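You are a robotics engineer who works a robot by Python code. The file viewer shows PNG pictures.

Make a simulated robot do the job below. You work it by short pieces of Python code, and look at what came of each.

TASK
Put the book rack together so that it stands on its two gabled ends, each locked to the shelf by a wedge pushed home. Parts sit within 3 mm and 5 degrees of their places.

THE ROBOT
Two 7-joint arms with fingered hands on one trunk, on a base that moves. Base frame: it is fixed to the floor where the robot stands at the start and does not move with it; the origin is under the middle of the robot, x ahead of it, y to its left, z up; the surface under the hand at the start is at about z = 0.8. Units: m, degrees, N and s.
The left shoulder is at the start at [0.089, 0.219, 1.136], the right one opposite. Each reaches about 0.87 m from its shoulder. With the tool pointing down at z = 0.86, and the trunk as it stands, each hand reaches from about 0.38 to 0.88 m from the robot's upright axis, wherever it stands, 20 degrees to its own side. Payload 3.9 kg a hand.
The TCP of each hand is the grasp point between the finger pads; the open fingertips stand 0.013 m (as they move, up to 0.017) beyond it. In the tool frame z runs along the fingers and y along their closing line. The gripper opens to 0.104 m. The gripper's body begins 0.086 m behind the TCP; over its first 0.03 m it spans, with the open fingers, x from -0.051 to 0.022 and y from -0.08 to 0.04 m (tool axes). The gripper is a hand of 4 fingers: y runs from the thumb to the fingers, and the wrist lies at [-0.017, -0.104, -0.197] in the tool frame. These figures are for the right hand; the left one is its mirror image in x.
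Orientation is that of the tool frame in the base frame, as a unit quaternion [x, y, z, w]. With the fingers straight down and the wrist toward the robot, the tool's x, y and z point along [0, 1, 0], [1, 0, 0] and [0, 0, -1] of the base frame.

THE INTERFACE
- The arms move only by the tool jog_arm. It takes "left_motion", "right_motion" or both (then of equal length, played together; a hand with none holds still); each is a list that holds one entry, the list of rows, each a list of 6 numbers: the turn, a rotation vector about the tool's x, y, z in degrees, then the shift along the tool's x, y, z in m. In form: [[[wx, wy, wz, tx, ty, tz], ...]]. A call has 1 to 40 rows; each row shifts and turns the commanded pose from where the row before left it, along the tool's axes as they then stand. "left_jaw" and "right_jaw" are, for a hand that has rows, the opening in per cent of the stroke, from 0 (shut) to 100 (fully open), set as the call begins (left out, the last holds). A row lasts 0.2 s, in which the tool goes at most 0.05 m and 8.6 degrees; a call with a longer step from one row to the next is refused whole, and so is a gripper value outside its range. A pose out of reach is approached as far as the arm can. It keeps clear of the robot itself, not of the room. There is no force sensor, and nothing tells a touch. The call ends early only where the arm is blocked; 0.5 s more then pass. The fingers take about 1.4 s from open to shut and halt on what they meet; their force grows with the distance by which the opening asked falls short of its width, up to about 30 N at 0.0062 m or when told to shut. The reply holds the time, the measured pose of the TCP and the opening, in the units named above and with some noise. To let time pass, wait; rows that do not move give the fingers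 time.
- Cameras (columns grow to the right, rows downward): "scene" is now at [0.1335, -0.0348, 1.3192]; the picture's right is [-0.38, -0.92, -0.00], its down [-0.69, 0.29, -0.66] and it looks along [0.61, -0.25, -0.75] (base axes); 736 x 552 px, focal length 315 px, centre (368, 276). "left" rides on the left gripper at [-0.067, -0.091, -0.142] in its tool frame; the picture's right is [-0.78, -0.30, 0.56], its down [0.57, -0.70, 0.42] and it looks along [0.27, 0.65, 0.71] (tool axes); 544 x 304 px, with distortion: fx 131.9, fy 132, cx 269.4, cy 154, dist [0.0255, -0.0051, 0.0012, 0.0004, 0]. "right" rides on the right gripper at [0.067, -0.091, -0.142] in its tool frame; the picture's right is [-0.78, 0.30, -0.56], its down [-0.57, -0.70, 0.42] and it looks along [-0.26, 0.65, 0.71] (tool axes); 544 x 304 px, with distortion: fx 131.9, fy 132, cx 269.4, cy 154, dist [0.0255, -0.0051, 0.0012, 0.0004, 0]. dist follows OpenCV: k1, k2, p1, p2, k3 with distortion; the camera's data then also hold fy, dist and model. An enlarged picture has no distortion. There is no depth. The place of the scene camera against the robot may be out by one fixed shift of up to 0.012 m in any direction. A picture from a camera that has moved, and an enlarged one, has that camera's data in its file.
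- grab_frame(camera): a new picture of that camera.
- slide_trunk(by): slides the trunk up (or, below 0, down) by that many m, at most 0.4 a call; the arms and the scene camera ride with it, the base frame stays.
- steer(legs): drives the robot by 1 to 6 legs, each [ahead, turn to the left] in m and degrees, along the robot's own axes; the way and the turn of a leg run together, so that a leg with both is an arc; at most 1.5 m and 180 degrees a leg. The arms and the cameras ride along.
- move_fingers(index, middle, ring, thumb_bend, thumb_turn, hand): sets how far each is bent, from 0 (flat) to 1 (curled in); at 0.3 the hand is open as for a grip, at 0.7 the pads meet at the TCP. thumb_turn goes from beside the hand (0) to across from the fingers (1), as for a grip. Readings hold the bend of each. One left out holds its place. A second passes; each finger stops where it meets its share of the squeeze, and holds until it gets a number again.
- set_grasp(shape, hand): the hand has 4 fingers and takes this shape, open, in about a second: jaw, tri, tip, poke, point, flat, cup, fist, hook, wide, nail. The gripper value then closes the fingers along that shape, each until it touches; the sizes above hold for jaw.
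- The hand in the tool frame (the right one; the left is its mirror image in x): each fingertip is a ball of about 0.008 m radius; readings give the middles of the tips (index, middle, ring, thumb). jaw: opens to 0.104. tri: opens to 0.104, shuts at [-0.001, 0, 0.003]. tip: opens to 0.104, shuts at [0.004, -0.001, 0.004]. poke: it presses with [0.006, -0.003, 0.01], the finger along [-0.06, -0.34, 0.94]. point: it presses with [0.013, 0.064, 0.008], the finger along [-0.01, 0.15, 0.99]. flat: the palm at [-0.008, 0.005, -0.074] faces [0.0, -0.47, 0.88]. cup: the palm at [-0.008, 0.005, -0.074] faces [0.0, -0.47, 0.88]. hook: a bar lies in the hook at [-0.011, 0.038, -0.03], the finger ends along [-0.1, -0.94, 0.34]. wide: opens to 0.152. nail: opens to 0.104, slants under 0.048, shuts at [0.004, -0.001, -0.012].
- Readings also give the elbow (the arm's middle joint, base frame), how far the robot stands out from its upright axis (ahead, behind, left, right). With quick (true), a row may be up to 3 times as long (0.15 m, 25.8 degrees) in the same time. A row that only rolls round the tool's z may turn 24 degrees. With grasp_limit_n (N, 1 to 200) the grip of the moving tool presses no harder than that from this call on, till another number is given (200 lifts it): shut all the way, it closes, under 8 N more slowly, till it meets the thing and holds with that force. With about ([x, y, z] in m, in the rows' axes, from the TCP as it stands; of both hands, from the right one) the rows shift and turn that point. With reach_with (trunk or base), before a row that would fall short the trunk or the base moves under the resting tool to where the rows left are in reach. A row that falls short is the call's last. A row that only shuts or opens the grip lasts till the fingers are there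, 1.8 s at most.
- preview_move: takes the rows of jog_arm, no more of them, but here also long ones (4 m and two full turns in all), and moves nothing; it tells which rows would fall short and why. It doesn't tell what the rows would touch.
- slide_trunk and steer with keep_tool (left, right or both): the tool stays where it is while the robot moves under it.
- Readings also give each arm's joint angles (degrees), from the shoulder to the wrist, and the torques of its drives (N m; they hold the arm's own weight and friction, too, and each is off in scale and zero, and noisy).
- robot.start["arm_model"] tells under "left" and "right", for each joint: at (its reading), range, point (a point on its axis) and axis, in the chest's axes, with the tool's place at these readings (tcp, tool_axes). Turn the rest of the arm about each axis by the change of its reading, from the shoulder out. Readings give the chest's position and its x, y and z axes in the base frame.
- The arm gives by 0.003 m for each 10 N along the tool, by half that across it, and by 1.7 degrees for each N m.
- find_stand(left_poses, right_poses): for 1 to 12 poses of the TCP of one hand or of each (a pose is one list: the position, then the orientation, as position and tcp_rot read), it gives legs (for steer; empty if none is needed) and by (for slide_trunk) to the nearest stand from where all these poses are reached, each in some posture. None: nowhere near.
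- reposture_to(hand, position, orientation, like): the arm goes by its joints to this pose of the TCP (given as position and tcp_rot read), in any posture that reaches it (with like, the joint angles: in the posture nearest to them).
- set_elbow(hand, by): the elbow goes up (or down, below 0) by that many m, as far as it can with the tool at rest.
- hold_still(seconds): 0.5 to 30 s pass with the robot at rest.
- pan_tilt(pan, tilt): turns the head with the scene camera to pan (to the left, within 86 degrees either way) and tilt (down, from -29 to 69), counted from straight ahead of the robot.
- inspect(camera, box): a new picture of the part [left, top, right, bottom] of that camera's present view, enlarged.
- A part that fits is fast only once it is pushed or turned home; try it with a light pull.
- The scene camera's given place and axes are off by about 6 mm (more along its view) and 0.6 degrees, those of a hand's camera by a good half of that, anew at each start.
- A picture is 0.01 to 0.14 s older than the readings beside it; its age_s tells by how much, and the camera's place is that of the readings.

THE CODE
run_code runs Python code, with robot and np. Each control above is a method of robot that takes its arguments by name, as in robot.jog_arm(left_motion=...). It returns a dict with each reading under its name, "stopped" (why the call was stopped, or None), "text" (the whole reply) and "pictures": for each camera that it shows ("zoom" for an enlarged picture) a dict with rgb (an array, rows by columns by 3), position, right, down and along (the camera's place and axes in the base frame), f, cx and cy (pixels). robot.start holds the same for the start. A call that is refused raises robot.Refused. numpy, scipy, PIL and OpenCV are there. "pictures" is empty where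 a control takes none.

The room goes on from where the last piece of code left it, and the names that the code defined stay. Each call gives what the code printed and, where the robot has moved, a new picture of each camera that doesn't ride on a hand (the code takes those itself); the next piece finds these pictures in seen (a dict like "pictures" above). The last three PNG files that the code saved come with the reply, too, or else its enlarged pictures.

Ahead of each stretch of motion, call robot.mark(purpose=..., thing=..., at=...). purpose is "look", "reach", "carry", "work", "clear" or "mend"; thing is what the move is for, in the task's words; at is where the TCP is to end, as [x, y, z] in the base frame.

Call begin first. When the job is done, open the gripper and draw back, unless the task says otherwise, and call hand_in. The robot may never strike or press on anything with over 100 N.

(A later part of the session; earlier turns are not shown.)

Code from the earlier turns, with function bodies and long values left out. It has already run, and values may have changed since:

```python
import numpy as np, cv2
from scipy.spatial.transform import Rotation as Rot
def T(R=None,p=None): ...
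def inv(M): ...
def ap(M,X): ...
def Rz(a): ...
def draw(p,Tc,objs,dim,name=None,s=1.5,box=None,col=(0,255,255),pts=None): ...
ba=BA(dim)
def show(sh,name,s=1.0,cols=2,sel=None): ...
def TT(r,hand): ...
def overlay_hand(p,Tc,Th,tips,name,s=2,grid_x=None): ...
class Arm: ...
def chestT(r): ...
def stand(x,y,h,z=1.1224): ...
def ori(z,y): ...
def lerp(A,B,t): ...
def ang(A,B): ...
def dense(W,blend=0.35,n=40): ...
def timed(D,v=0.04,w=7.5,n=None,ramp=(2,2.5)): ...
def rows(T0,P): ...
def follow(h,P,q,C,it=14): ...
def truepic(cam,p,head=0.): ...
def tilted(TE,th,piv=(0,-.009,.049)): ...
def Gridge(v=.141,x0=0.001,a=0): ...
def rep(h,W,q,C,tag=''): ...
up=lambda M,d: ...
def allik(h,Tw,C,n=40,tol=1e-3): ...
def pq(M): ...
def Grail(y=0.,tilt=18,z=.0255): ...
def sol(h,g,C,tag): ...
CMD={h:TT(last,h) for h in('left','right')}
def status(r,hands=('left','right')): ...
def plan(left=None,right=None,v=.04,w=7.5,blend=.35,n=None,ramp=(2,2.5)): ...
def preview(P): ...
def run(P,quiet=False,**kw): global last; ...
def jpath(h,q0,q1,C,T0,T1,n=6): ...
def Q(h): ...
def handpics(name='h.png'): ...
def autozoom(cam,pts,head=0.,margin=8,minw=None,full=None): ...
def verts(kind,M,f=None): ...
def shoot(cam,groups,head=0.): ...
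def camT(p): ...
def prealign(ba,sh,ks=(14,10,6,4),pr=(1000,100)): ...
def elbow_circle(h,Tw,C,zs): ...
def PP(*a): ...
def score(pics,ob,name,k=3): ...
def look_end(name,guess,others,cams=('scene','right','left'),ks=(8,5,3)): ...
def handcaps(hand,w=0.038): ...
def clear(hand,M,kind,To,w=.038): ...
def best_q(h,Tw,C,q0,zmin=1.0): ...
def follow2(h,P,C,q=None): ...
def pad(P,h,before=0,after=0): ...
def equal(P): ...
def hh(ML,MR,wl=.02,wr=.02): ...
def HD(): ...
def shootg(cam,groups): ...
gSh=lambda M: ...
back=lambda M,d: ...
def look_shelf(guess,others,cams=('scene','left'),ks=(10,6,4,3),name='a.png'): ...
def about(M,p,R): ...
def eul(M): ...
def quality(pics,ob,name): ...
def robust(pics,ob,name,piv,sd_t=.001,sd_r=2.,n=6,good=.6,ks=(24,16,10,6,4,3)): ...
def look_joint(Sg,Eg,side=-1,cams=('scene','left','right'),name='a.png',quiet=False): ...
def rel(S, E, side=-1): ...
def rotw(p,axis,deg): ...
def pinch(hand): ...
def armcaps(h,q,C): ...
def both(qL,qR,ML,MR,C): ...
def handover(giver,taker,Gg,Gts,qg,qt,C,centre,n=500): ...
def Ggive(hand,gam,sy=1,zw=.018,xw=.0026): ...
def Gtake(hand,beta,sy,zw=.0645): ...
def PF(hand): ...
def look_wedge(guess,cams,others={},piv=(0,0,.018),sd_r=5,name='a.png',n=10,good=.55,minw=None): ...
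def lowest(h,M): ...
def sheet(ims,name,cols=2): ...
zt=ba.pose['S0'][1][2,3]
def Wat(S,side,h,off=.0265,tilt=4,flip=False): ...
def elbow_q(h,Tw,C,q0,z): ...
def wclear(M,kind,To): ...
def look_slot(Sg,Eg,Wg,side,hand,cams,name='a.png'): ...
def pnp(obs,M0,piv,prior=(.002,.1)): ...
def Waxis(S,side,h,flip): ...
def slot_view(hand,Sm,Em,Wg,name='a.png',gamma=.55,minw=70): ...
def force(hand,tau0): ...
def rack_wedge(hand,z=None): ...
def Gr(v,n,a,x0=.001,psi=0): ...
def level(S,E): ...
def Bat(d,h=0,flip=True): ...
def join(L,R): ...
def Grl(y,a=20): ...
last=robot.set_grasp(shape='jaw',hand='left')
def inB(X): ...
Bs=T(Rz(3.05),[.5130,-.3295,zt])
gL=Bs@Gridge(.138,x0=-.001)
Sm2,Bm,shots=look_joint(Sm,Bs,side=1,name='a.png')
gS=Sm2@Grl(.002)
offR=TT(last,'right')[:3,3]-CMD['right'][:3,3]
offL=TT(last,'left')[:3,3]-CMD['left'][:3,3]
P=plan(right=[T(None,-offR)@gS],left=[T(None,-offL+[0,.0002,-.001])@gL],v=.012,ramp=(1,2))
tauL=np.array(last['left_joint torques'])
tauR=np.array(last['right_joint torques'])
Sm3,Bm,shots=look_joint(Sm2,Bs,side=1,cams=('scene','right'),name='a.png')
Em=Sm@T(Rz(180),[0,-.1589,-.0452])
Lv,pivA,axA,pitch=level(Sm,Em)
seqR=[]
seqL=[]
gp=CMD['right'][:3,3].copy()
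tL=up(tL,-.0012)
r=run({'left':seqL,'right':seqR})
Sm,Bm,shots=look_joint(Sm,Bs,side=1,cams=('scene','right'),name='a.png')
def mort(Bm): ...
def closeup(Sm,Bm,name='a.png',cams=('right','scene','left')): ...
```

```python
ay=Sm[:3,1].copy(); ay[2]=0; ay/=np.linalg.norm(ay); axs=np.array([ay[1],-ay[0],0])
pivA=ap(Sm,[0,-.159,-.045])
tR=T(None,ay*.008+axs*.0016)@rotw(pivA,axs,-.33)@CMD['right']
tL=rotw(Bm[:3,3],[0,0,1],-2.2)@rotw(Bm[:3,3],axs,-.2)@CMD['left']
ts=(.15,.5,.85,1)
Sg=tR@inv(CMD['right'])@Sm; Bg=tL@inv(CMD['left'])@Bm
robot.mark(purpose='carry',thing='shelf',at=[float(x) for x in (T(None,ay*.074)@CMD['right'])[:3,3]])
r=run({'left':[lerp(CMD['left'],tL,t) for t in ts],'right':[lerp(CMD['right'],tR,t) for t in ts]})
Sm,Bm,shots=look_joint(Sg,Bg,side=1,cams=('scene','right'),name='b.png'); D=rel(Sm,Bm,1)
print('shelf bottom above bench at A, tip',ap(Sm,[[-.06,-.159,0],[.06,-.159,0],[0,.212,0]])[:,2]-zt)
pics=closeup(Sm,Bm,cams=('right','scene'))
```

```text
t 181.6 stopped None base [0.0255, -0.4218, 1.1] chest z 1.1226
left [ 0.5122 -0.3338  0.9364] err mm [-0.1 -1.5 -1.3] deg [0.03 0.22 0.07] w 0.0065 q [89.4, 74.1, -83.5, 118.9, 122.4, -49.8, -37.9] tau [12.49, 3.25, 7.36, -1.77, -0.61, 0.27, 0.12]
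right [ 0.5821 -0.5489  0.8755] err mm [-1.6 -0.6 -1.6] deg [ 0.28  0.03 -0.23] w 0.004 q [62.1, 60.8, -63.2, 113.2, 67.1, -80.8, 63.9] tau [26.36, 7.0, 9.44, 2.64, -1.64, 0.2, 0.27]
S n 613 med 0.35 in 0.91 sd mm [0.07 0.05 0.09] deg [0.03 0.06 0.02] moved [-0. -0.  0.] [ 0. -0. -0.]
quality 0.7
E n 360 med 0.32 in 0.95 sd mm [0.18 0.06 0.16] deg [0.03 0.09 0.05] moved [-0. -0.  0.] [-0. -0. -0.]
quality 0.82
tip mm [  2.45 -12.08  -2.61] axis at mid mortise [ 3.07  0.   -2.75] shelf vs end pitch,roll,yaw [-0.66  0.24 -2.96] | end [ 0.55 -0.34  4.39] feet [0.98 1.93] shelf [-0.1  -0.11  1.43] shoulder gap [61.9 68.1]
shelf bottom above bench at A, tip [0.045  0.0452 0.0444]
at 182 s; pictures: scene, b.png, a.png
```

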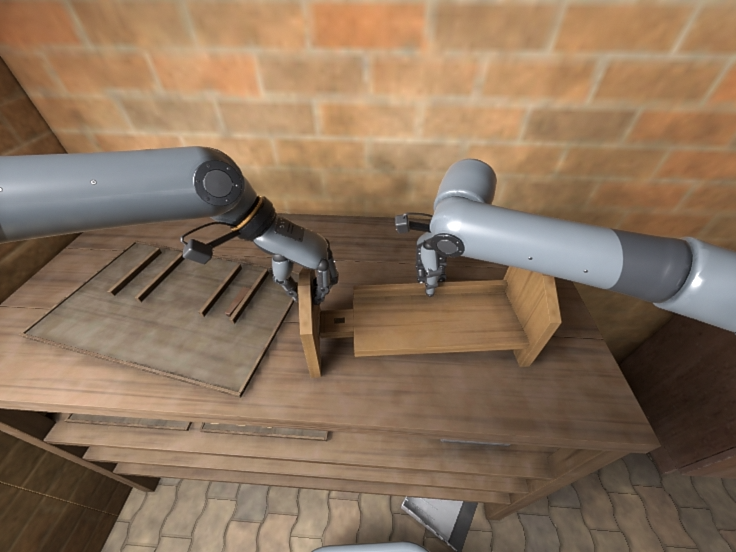

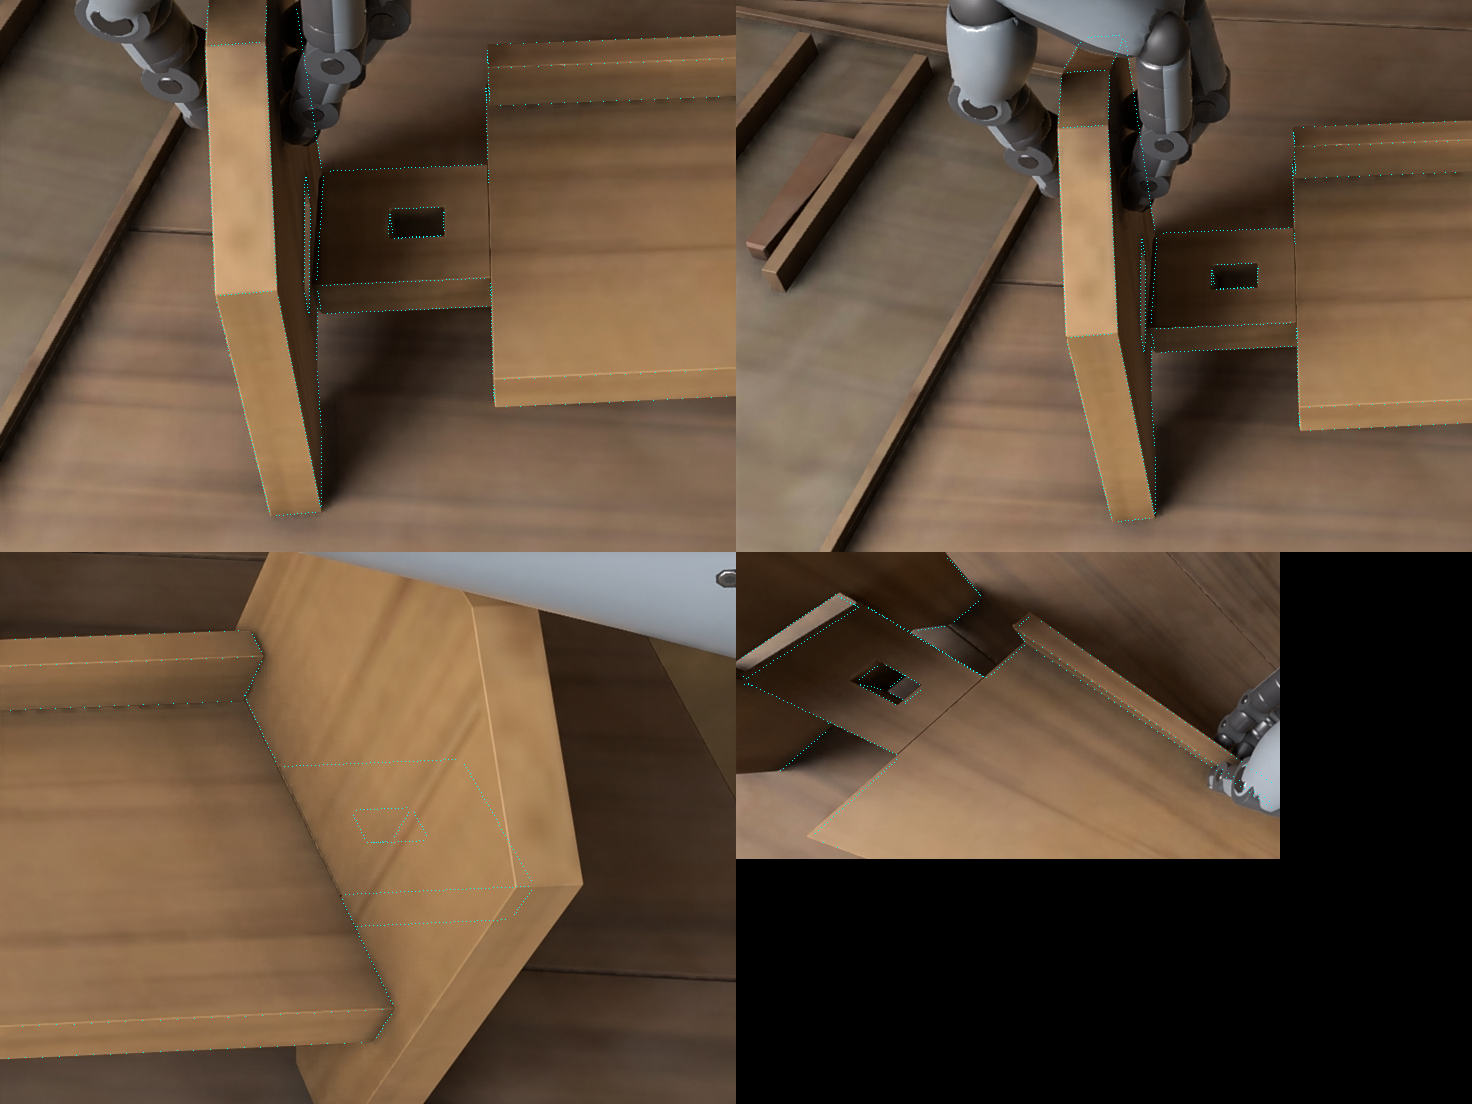

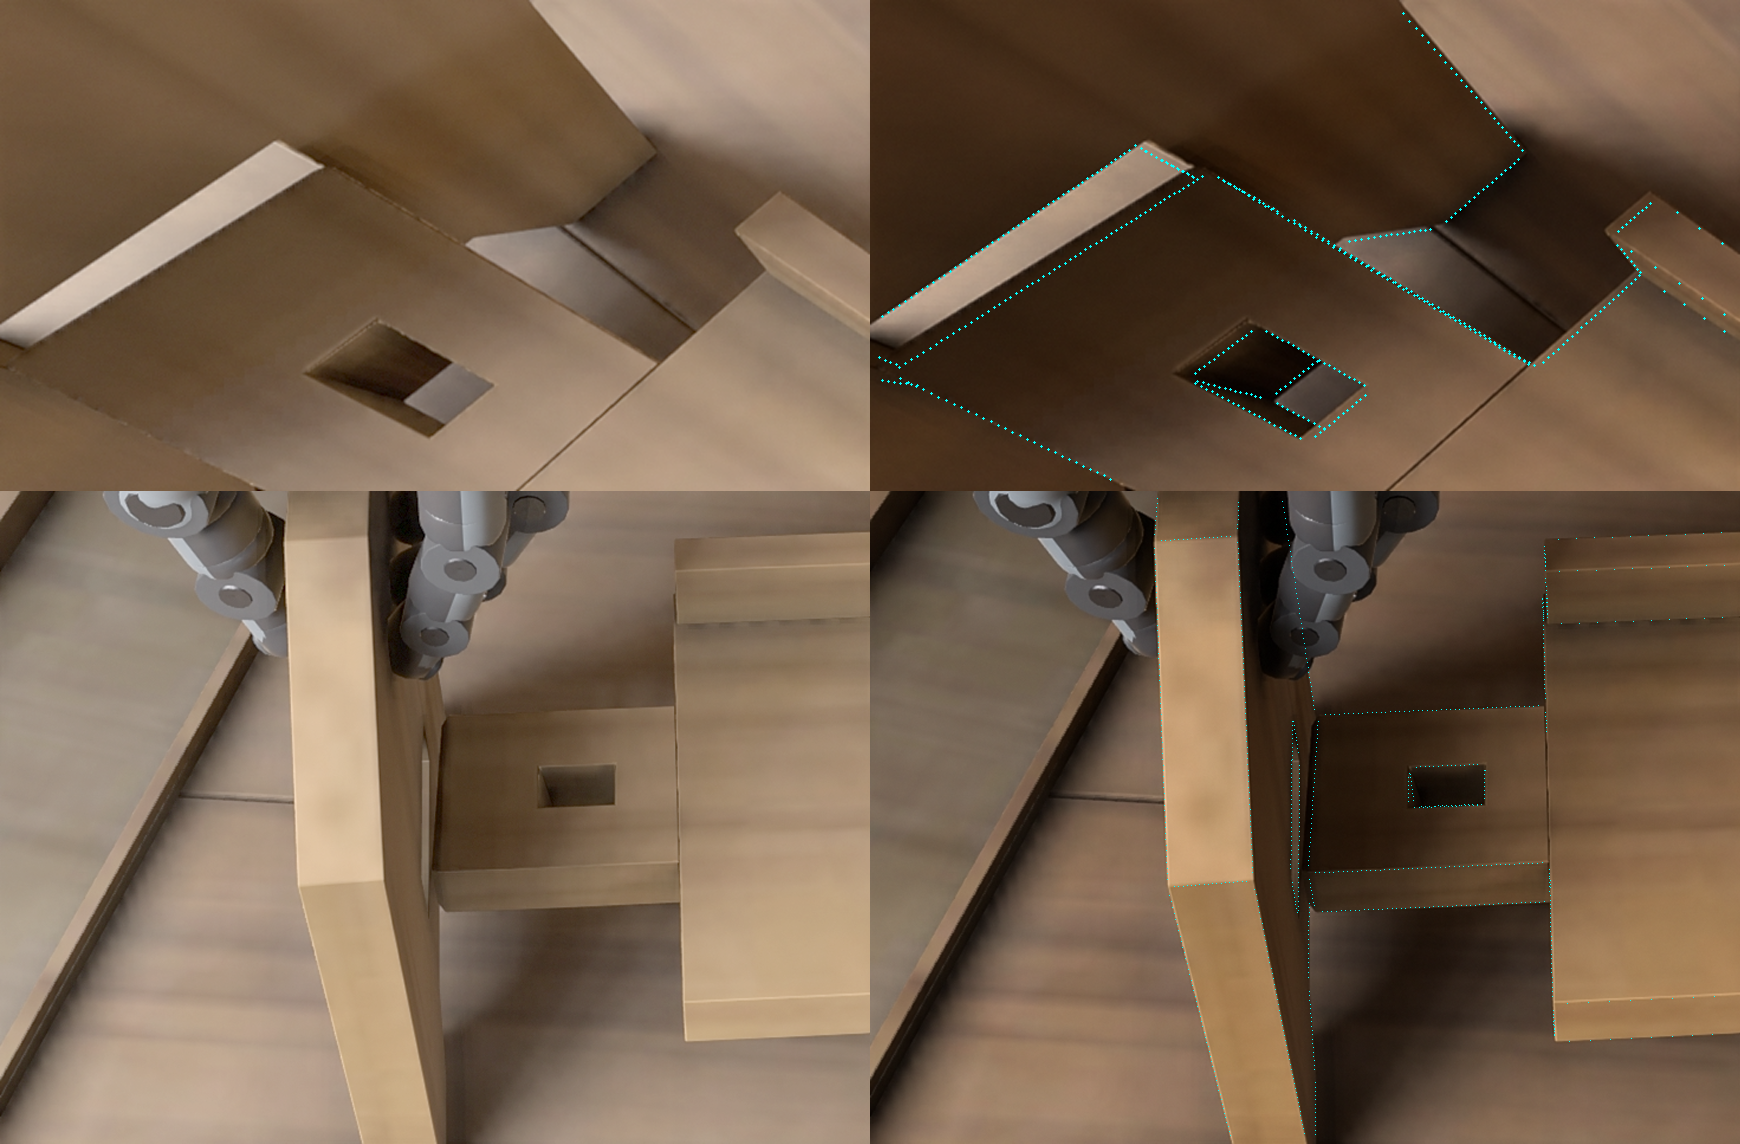

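```python
tip=ap(Sm,[0,.212,.0086])
ay=np.array([-np.sin(np.radians(2.7)),np.cos(np.radians(2.7)),0]); axs=np.array([ay[1],-ay[0],0])
tR=T(None,ay*.0035-axs*.0004+[0,0,.0002])@rotw(tip,[0,0,1],1.5)@CMD['right']
tL=rotw(Bs[:3,3],[0,0,1],-2.2)@CMD['left']
ts=(.15,.5,.85,1)
Sg=tR@inv(CMD['right'])@Sm; Bg=T(Rz(3.3),[.5135,-.3293,zt])
r=run({'left':[lerp(CMD['left'],tL,t) for t in ts],'right':[lerp(CMD['right'],tR,t) for t in ts]})
def look2(Sg,Bg,n=3,cams=('scene','right')):
    out=[]
    for i in range(n):
        import io,contextlib
        with contextlib.redirect_stdout(io.StringIO()): S_,B_,_=look_joint(Sg,Bg,side=1,cams=cams,name='b.png')
        out.append((S_,B_))
    def mean(Ms): return T(Rot.from_matrix([m[:3,:3] for m in Ms]).mean().as_matrix(),np.mean([m[:3,3] for m in Ms],0))
    for S_,B_ in out: rel(S_,B_,1)
    return mean([o[0] for o in out]),mean([o[1] for o in out])
Sm,Bm=look2(Sg,Bg)
print('shelf bottom above bench at A, tip',ap(Sm,[[-.06,-.159,0],[.06,-.159,0],[0,.212,0]])[:,2]-zt,force('right',tauR),force('left',tauL))
pics=closeup(Sm,Bm,cams=('right','scene'))
```

```text
t 182.7 stopped None base [0.0255, -0.4218, 1.1] chest z 1.1225
left [ 0.5123 -0.3334  0.9365] err mm [ 0.1 -1.1 -1.2] deg [ 0.03  0.01 -0.02] w 0.0061 q [88.8, 73.7, -82.7, 118.1, 123.4, -51.1, -40.6] tau [12.9, 3.3, 8.23, -2.08, -0.78, 0.89, 0.13]
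right [ 0.5878 -0.5446  0.8768] err mm [-0.7 -1.6 -0.5] deg [ 0.12 -0.05 -0.38] w 0.0036 q [62.8, 59.5, -63.4, 111.6, 67.2, -80.9, 62.3] tau [29.63, 4.5, 10.08, 3.21, -1.38, 0.77, 0.32]
tip mm [ 9.45 -8.   -1.71] axis at mid mortise [ 9.76  0.   -1.78] shelf vs end pitch,roll,yaw [-0.44  0.29 -2.25] | end [ 0.41 -0.34  3.21] feet [0.59 1.49] shelf [-0.04 -0.05  0.95] shoulder gap [58.59 63.31]
tip mm [ 9.44 -8.   -1.71] axis at mid mortise [ 9.76  0.   -1.78] shelf vs end pitch,roll,yaw [-0.45  0.29 -2.26] | end [ 0.41 -0.33  3.21] feet [0.59 1.49] shelf [-0.04 -0.05  0.95] shoulder gap [58.59 63.32]
tip mm [ 9.38 -8.03 -1.59] axis at mid mortise [ 9.7   0.   -1.66] shelf vs end pitch,roll,yaw [-0.44  0.28 -2.26] | end [ 0.41 -0.33  3.21] feet [0.48 1.37] shelf [-0.04 -0.05  0.95] shoulder gap [58.61 63.35]
shelf bottom above bench at A, tip [0.0452 0.0453 0.045 ] [0.548  3.3391 9.4395] [ 1.3089 -0.8707  0.3129]
at 183 s; pictures: scene, b.png, a.png
```

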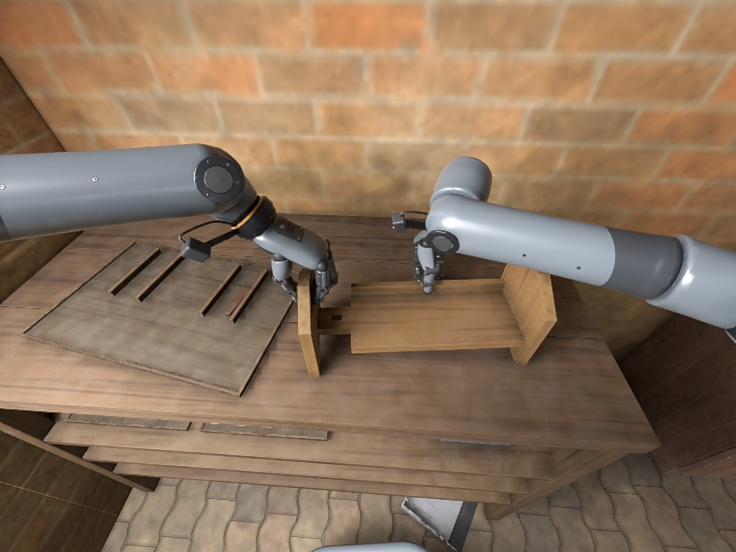

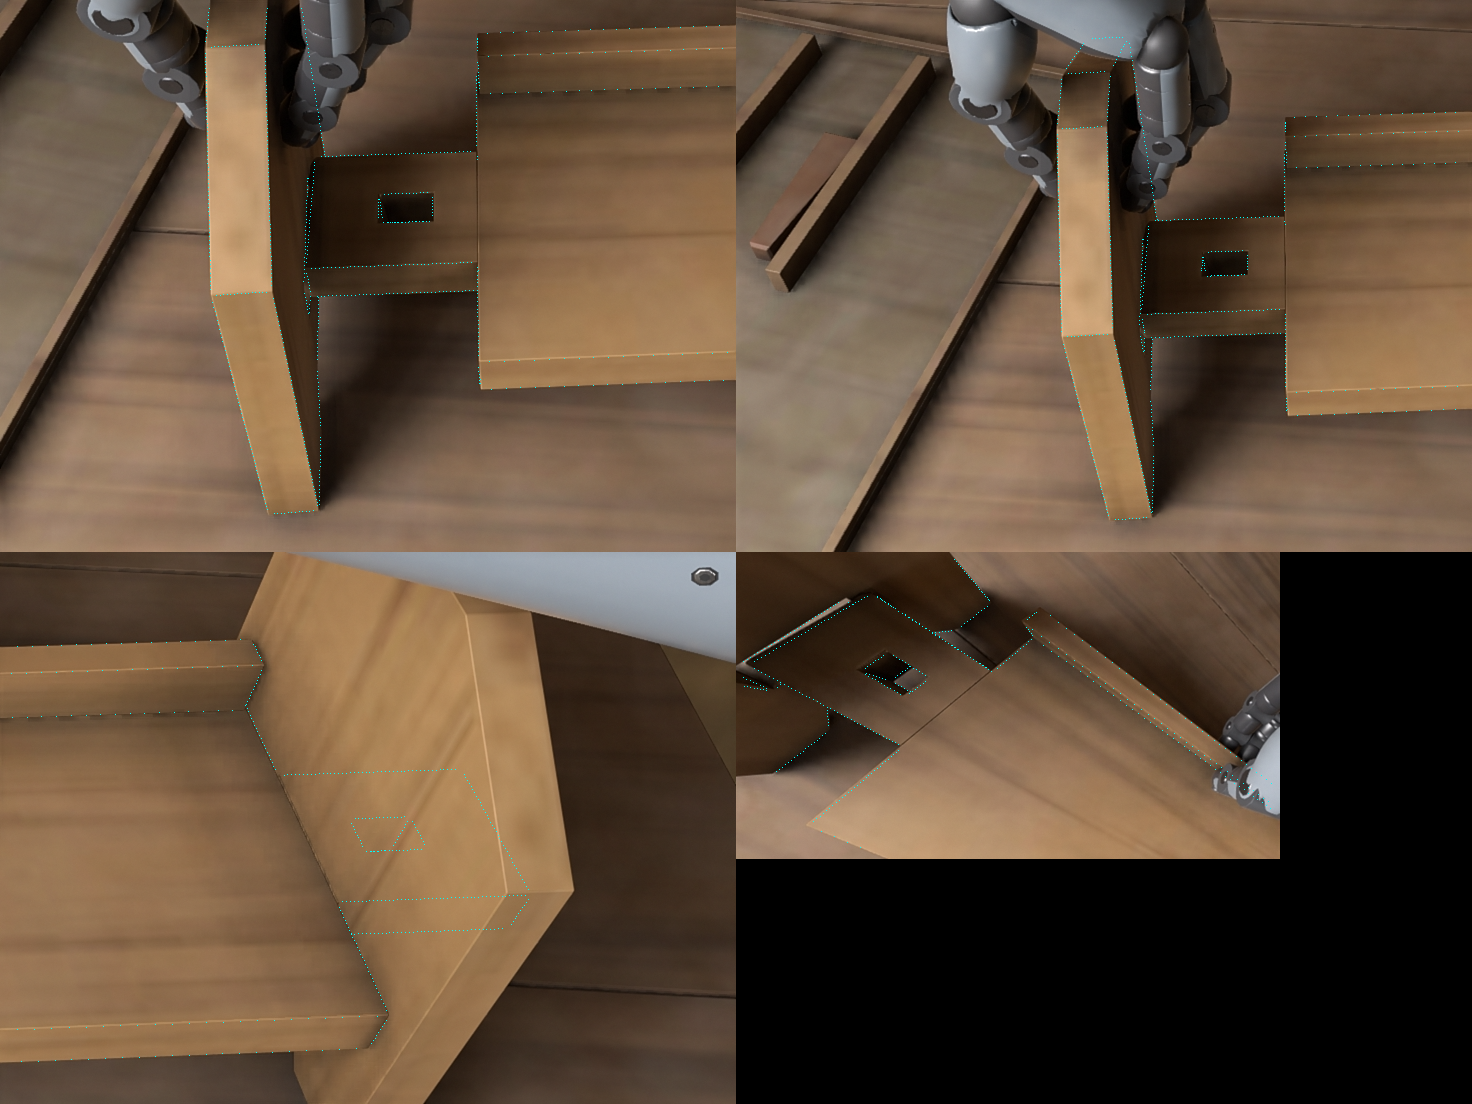

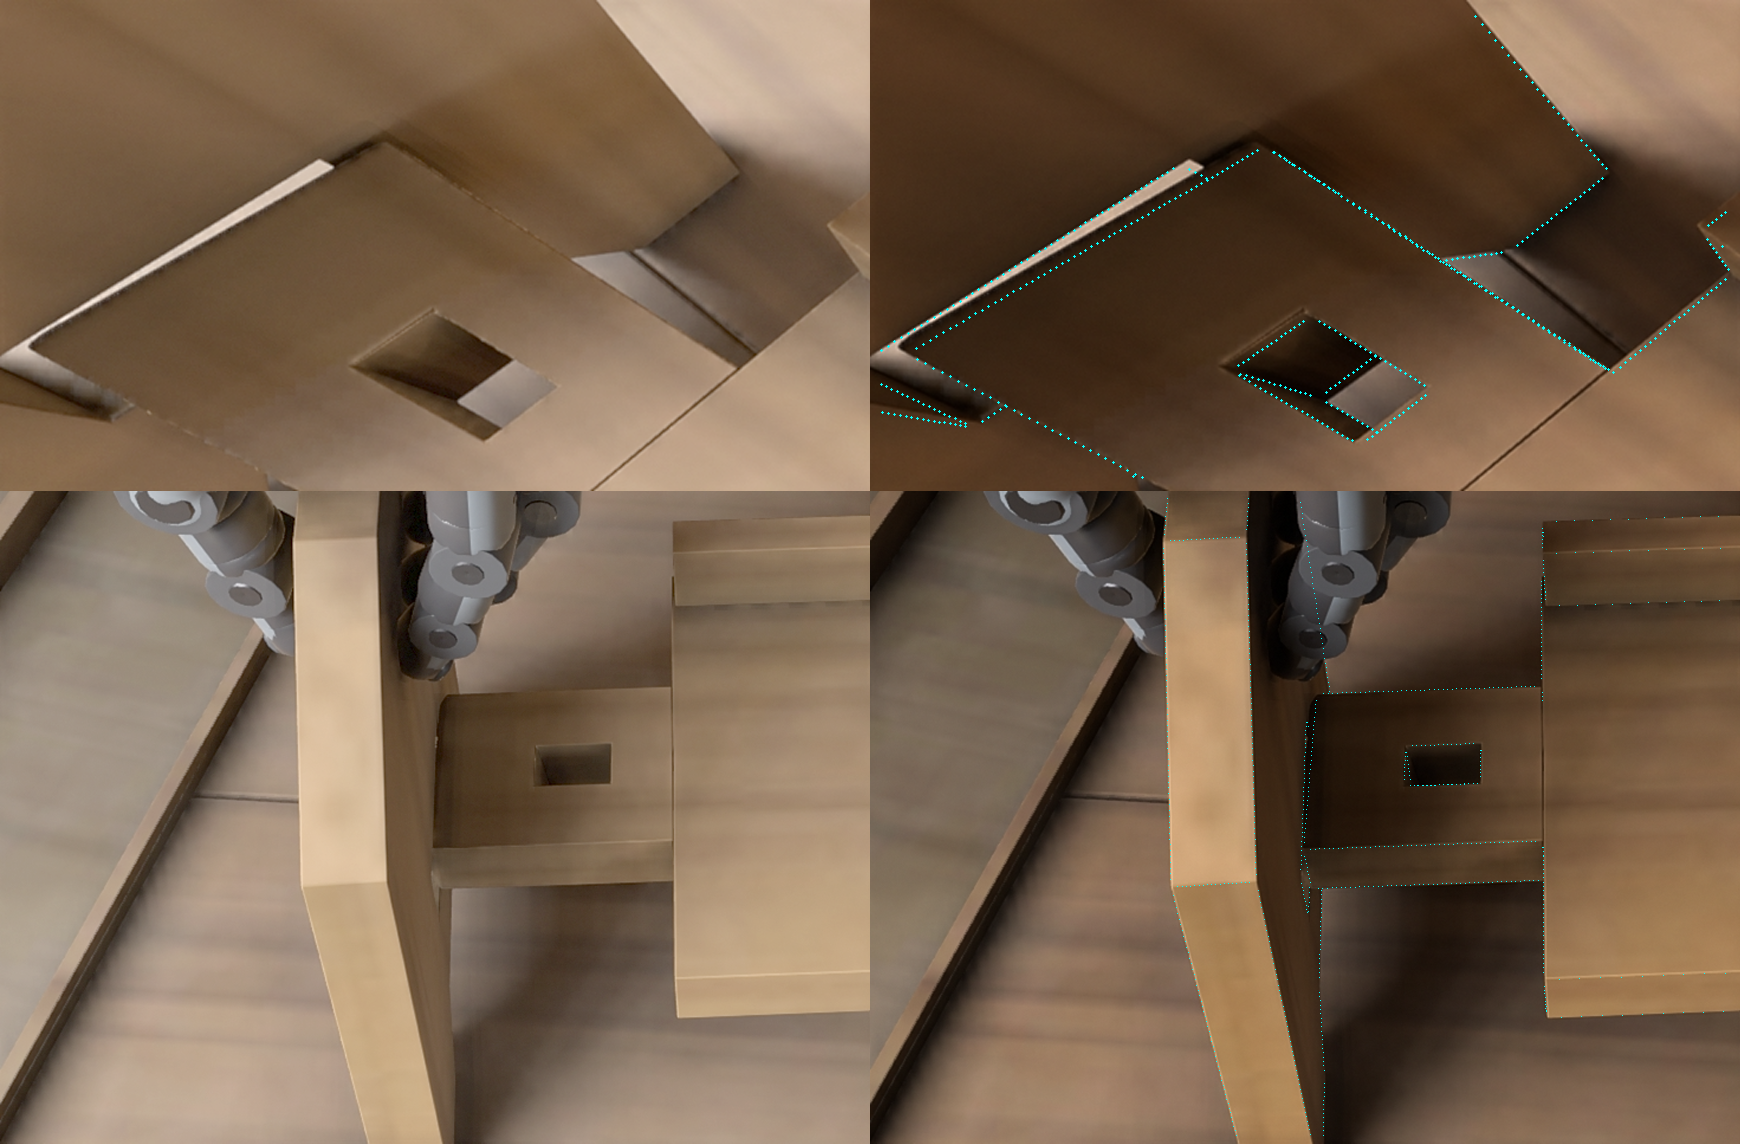

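```python
tR=T(None,-ay*.0008-axs*.0036)@CMD['right']
ts=(.2,.65,1)
Sg=rotw(ap(Sm,[0,-.159,0]),[0,0,1],1.3)@Sm
r=run({'right':[lerp(CMD['right'],tR,t) for t in ts]})
Sm,Bm=look2(Sg,Bm,1)
print('shelf bottom above bench at A, tip',ap(Sm,[[-.06,-.159,0],[.06,-.159,0],[0,.212,0]])[:,2]-zt,force('right',tauR),force('left',tauL))
pics=closeup(Sm,Bm,cams=('right','scene'))
```

```text
t 183.7 stopped None base [0.0255, -0.4218, 1.1] chest z 1.1236
right [ 0.5875 -0.5448  0.8773] err mm [ 2.5 -0.9 -0. ] deg [-0.1   0.12  0.24] w 0.0036 q [62.7, 59.7, -63.3, 111.9, 67.4, -80.9, 62.0] tau [26.73, 5.47, 9.85, 4.37, -0.82, 0.52, 0.24]
tip mm [ 5.09 -8.07  0.53] axis at mid mortise [5.32 0.   0.5 ] shelf vs end pitch,roll,yaw [-0.21  0.11 -1.65] | end [ 0.36 -0.    3.14] feet [0.03 0.06] shelf [0.14 0.11 1.49] shoulder gap [59.32 62.77]
shelf bottom above bench at A, tip [0.0454 0.0452 0.0462] [-2.0783  2.418   7.6834] [1.2941 0.0259 1.7258]
at 184 s; pictures: scene, b.png, a.png
```

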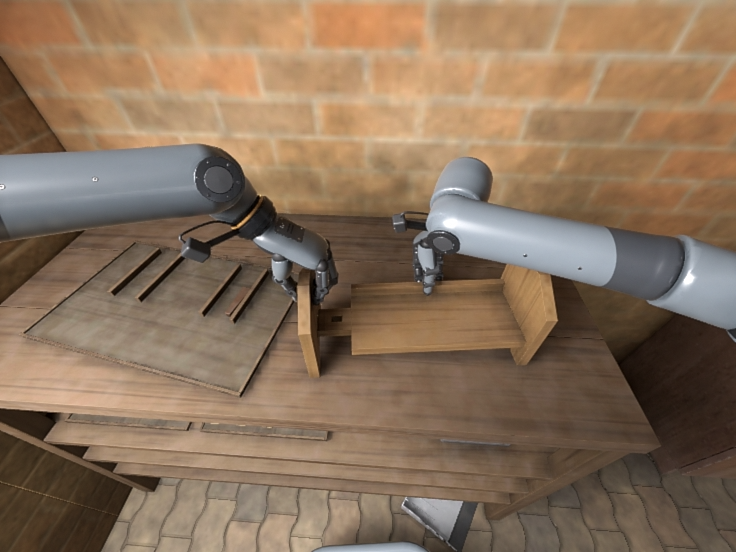

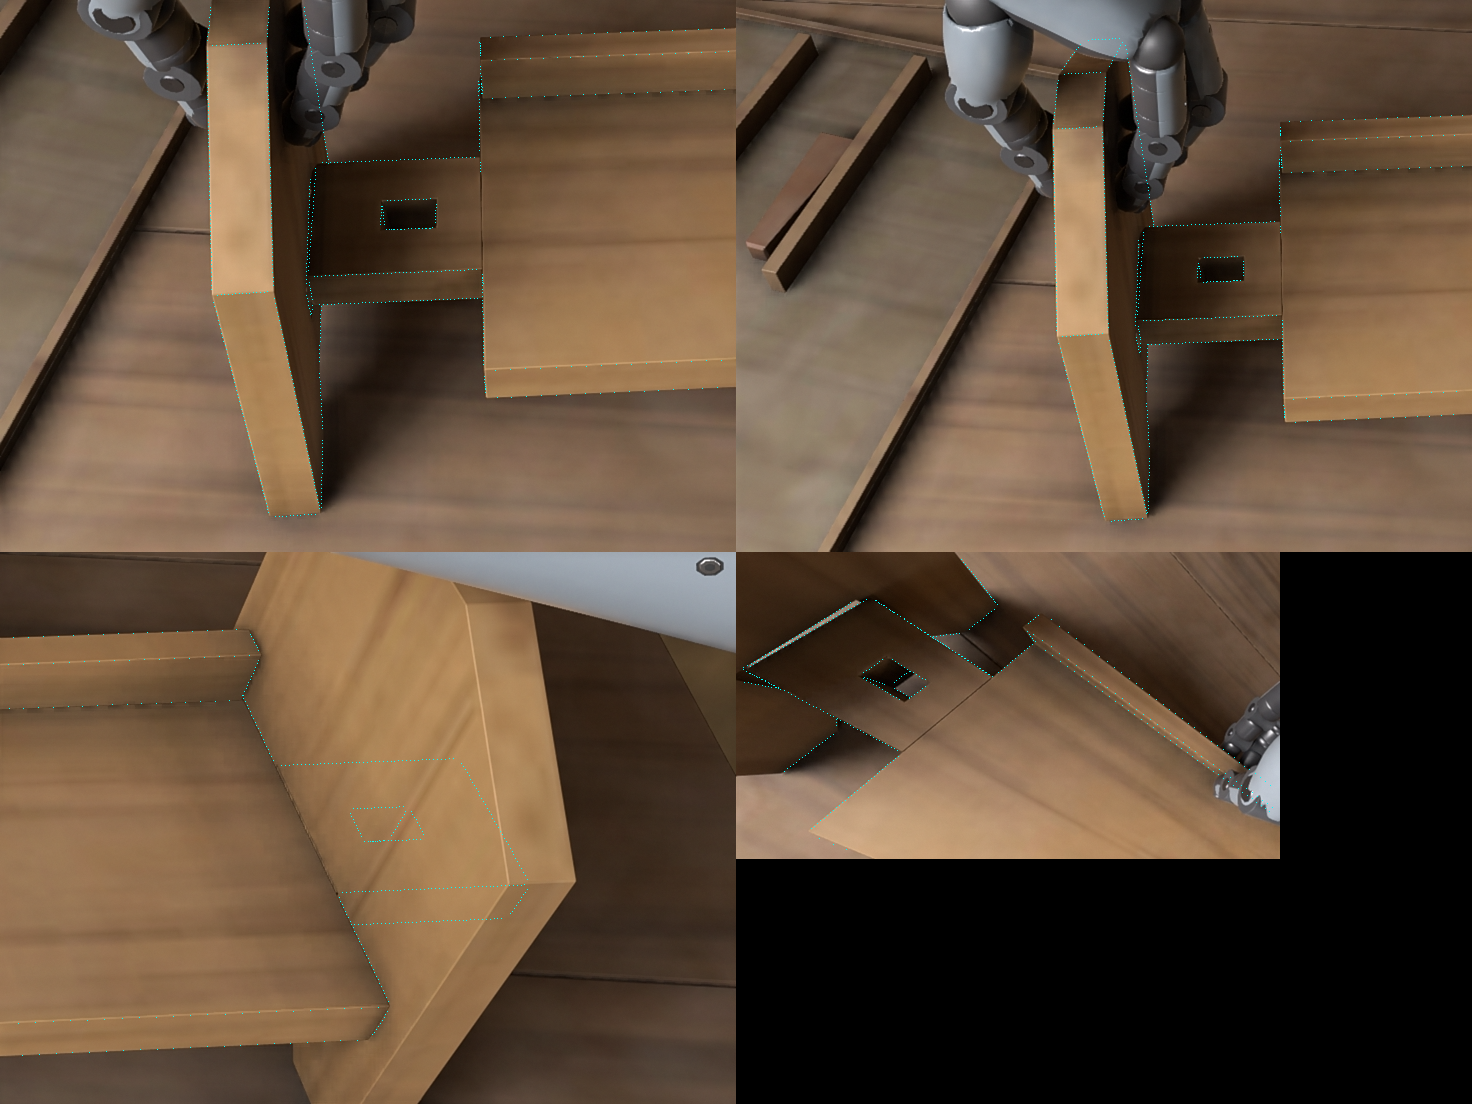

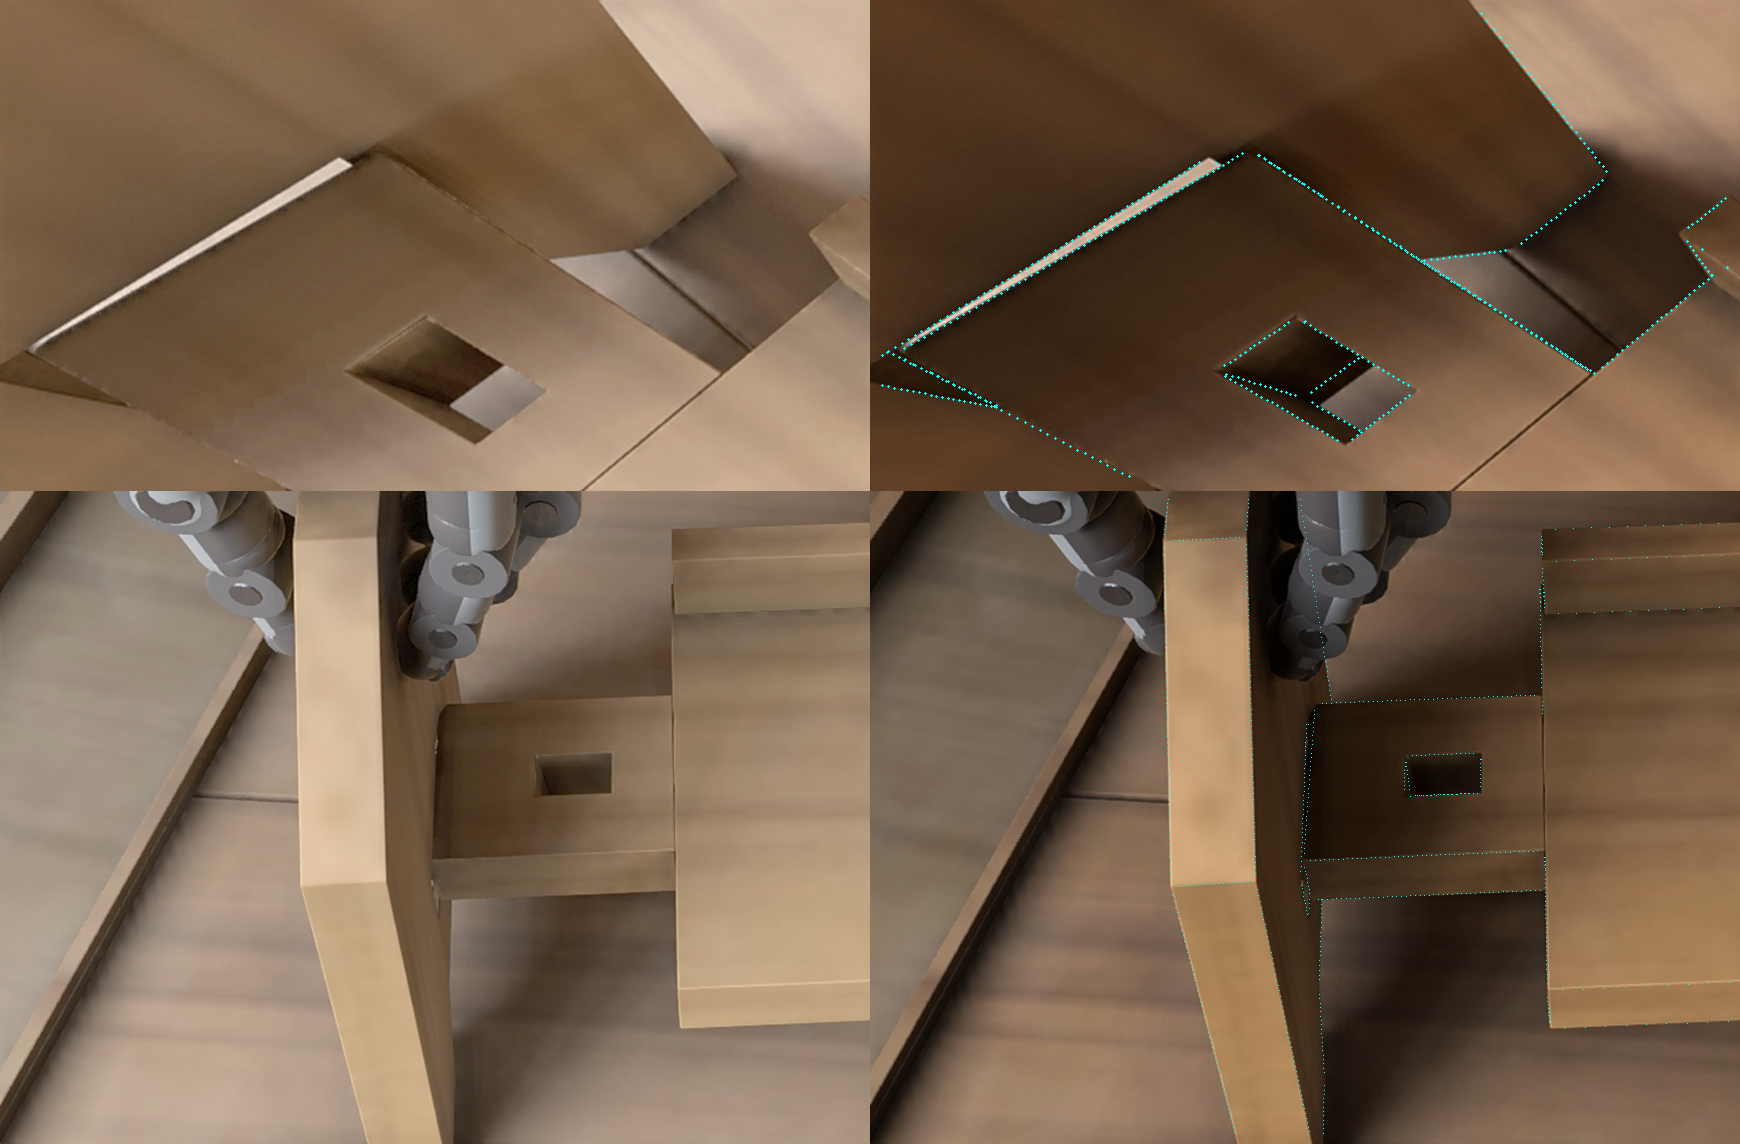

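```python
tR=T(None,ay*.0003-axs*.0024+[0,0,-.0002])@CMD['right']
Sg=rotw(ap(Sm,[0,-.159,0]),[0,0,1],.75)@Sm
r=run({'right':[lerp(CMD['right'],tR,t) for t in (.5,1)]})
Sm,Bm=look2(Sg,Bm,1)
print('shelf bottom above bench at A, tip',ap(Sm,[[-.06,-.159,0],[.06,-.159,0],[0,.212,0]])[:,2]-zt,force('right',tauR),force('left',tauL))
pics=closeup(Sm,Bm,cams=('right','scene'))
```

```text
t 184.5 stopped None base [0.0255, -0.4218, 1.1] chest z 1.1237
right [ 0.5833 -0.5438  0.8777] err mm [ 0.8 -0.1  0.6] deg [0.15 0.22 0.28] w 0.0036 q [62.5, 60.0, -63.2, 112.7, 67.4, -80.9, 62.2] tau [26.12, 6.82, 9.31, 2.34, -1.1, 0.0, 0.18]
tip mm [-0.96 -7.79  0.36] axis at mid mortise [-0.87  0.    0.31] shelf vs end pitch,roll,yaw [-0.39  0.25 -0.64] | end [ 0.5  -0.17  2.74] feet [-0.29  0.2 ] shelf [0.11 0.07 2.1 ] shoulder gap [60.12 61.46]
shelf bottom above bench at A, tip [0.0453 0.0451 0.0459] [-0.5531 -0.457   6.1133] [1.2561 0.5149 1.6114]
at 184 s; pictures: scene, b.png, a.png
```

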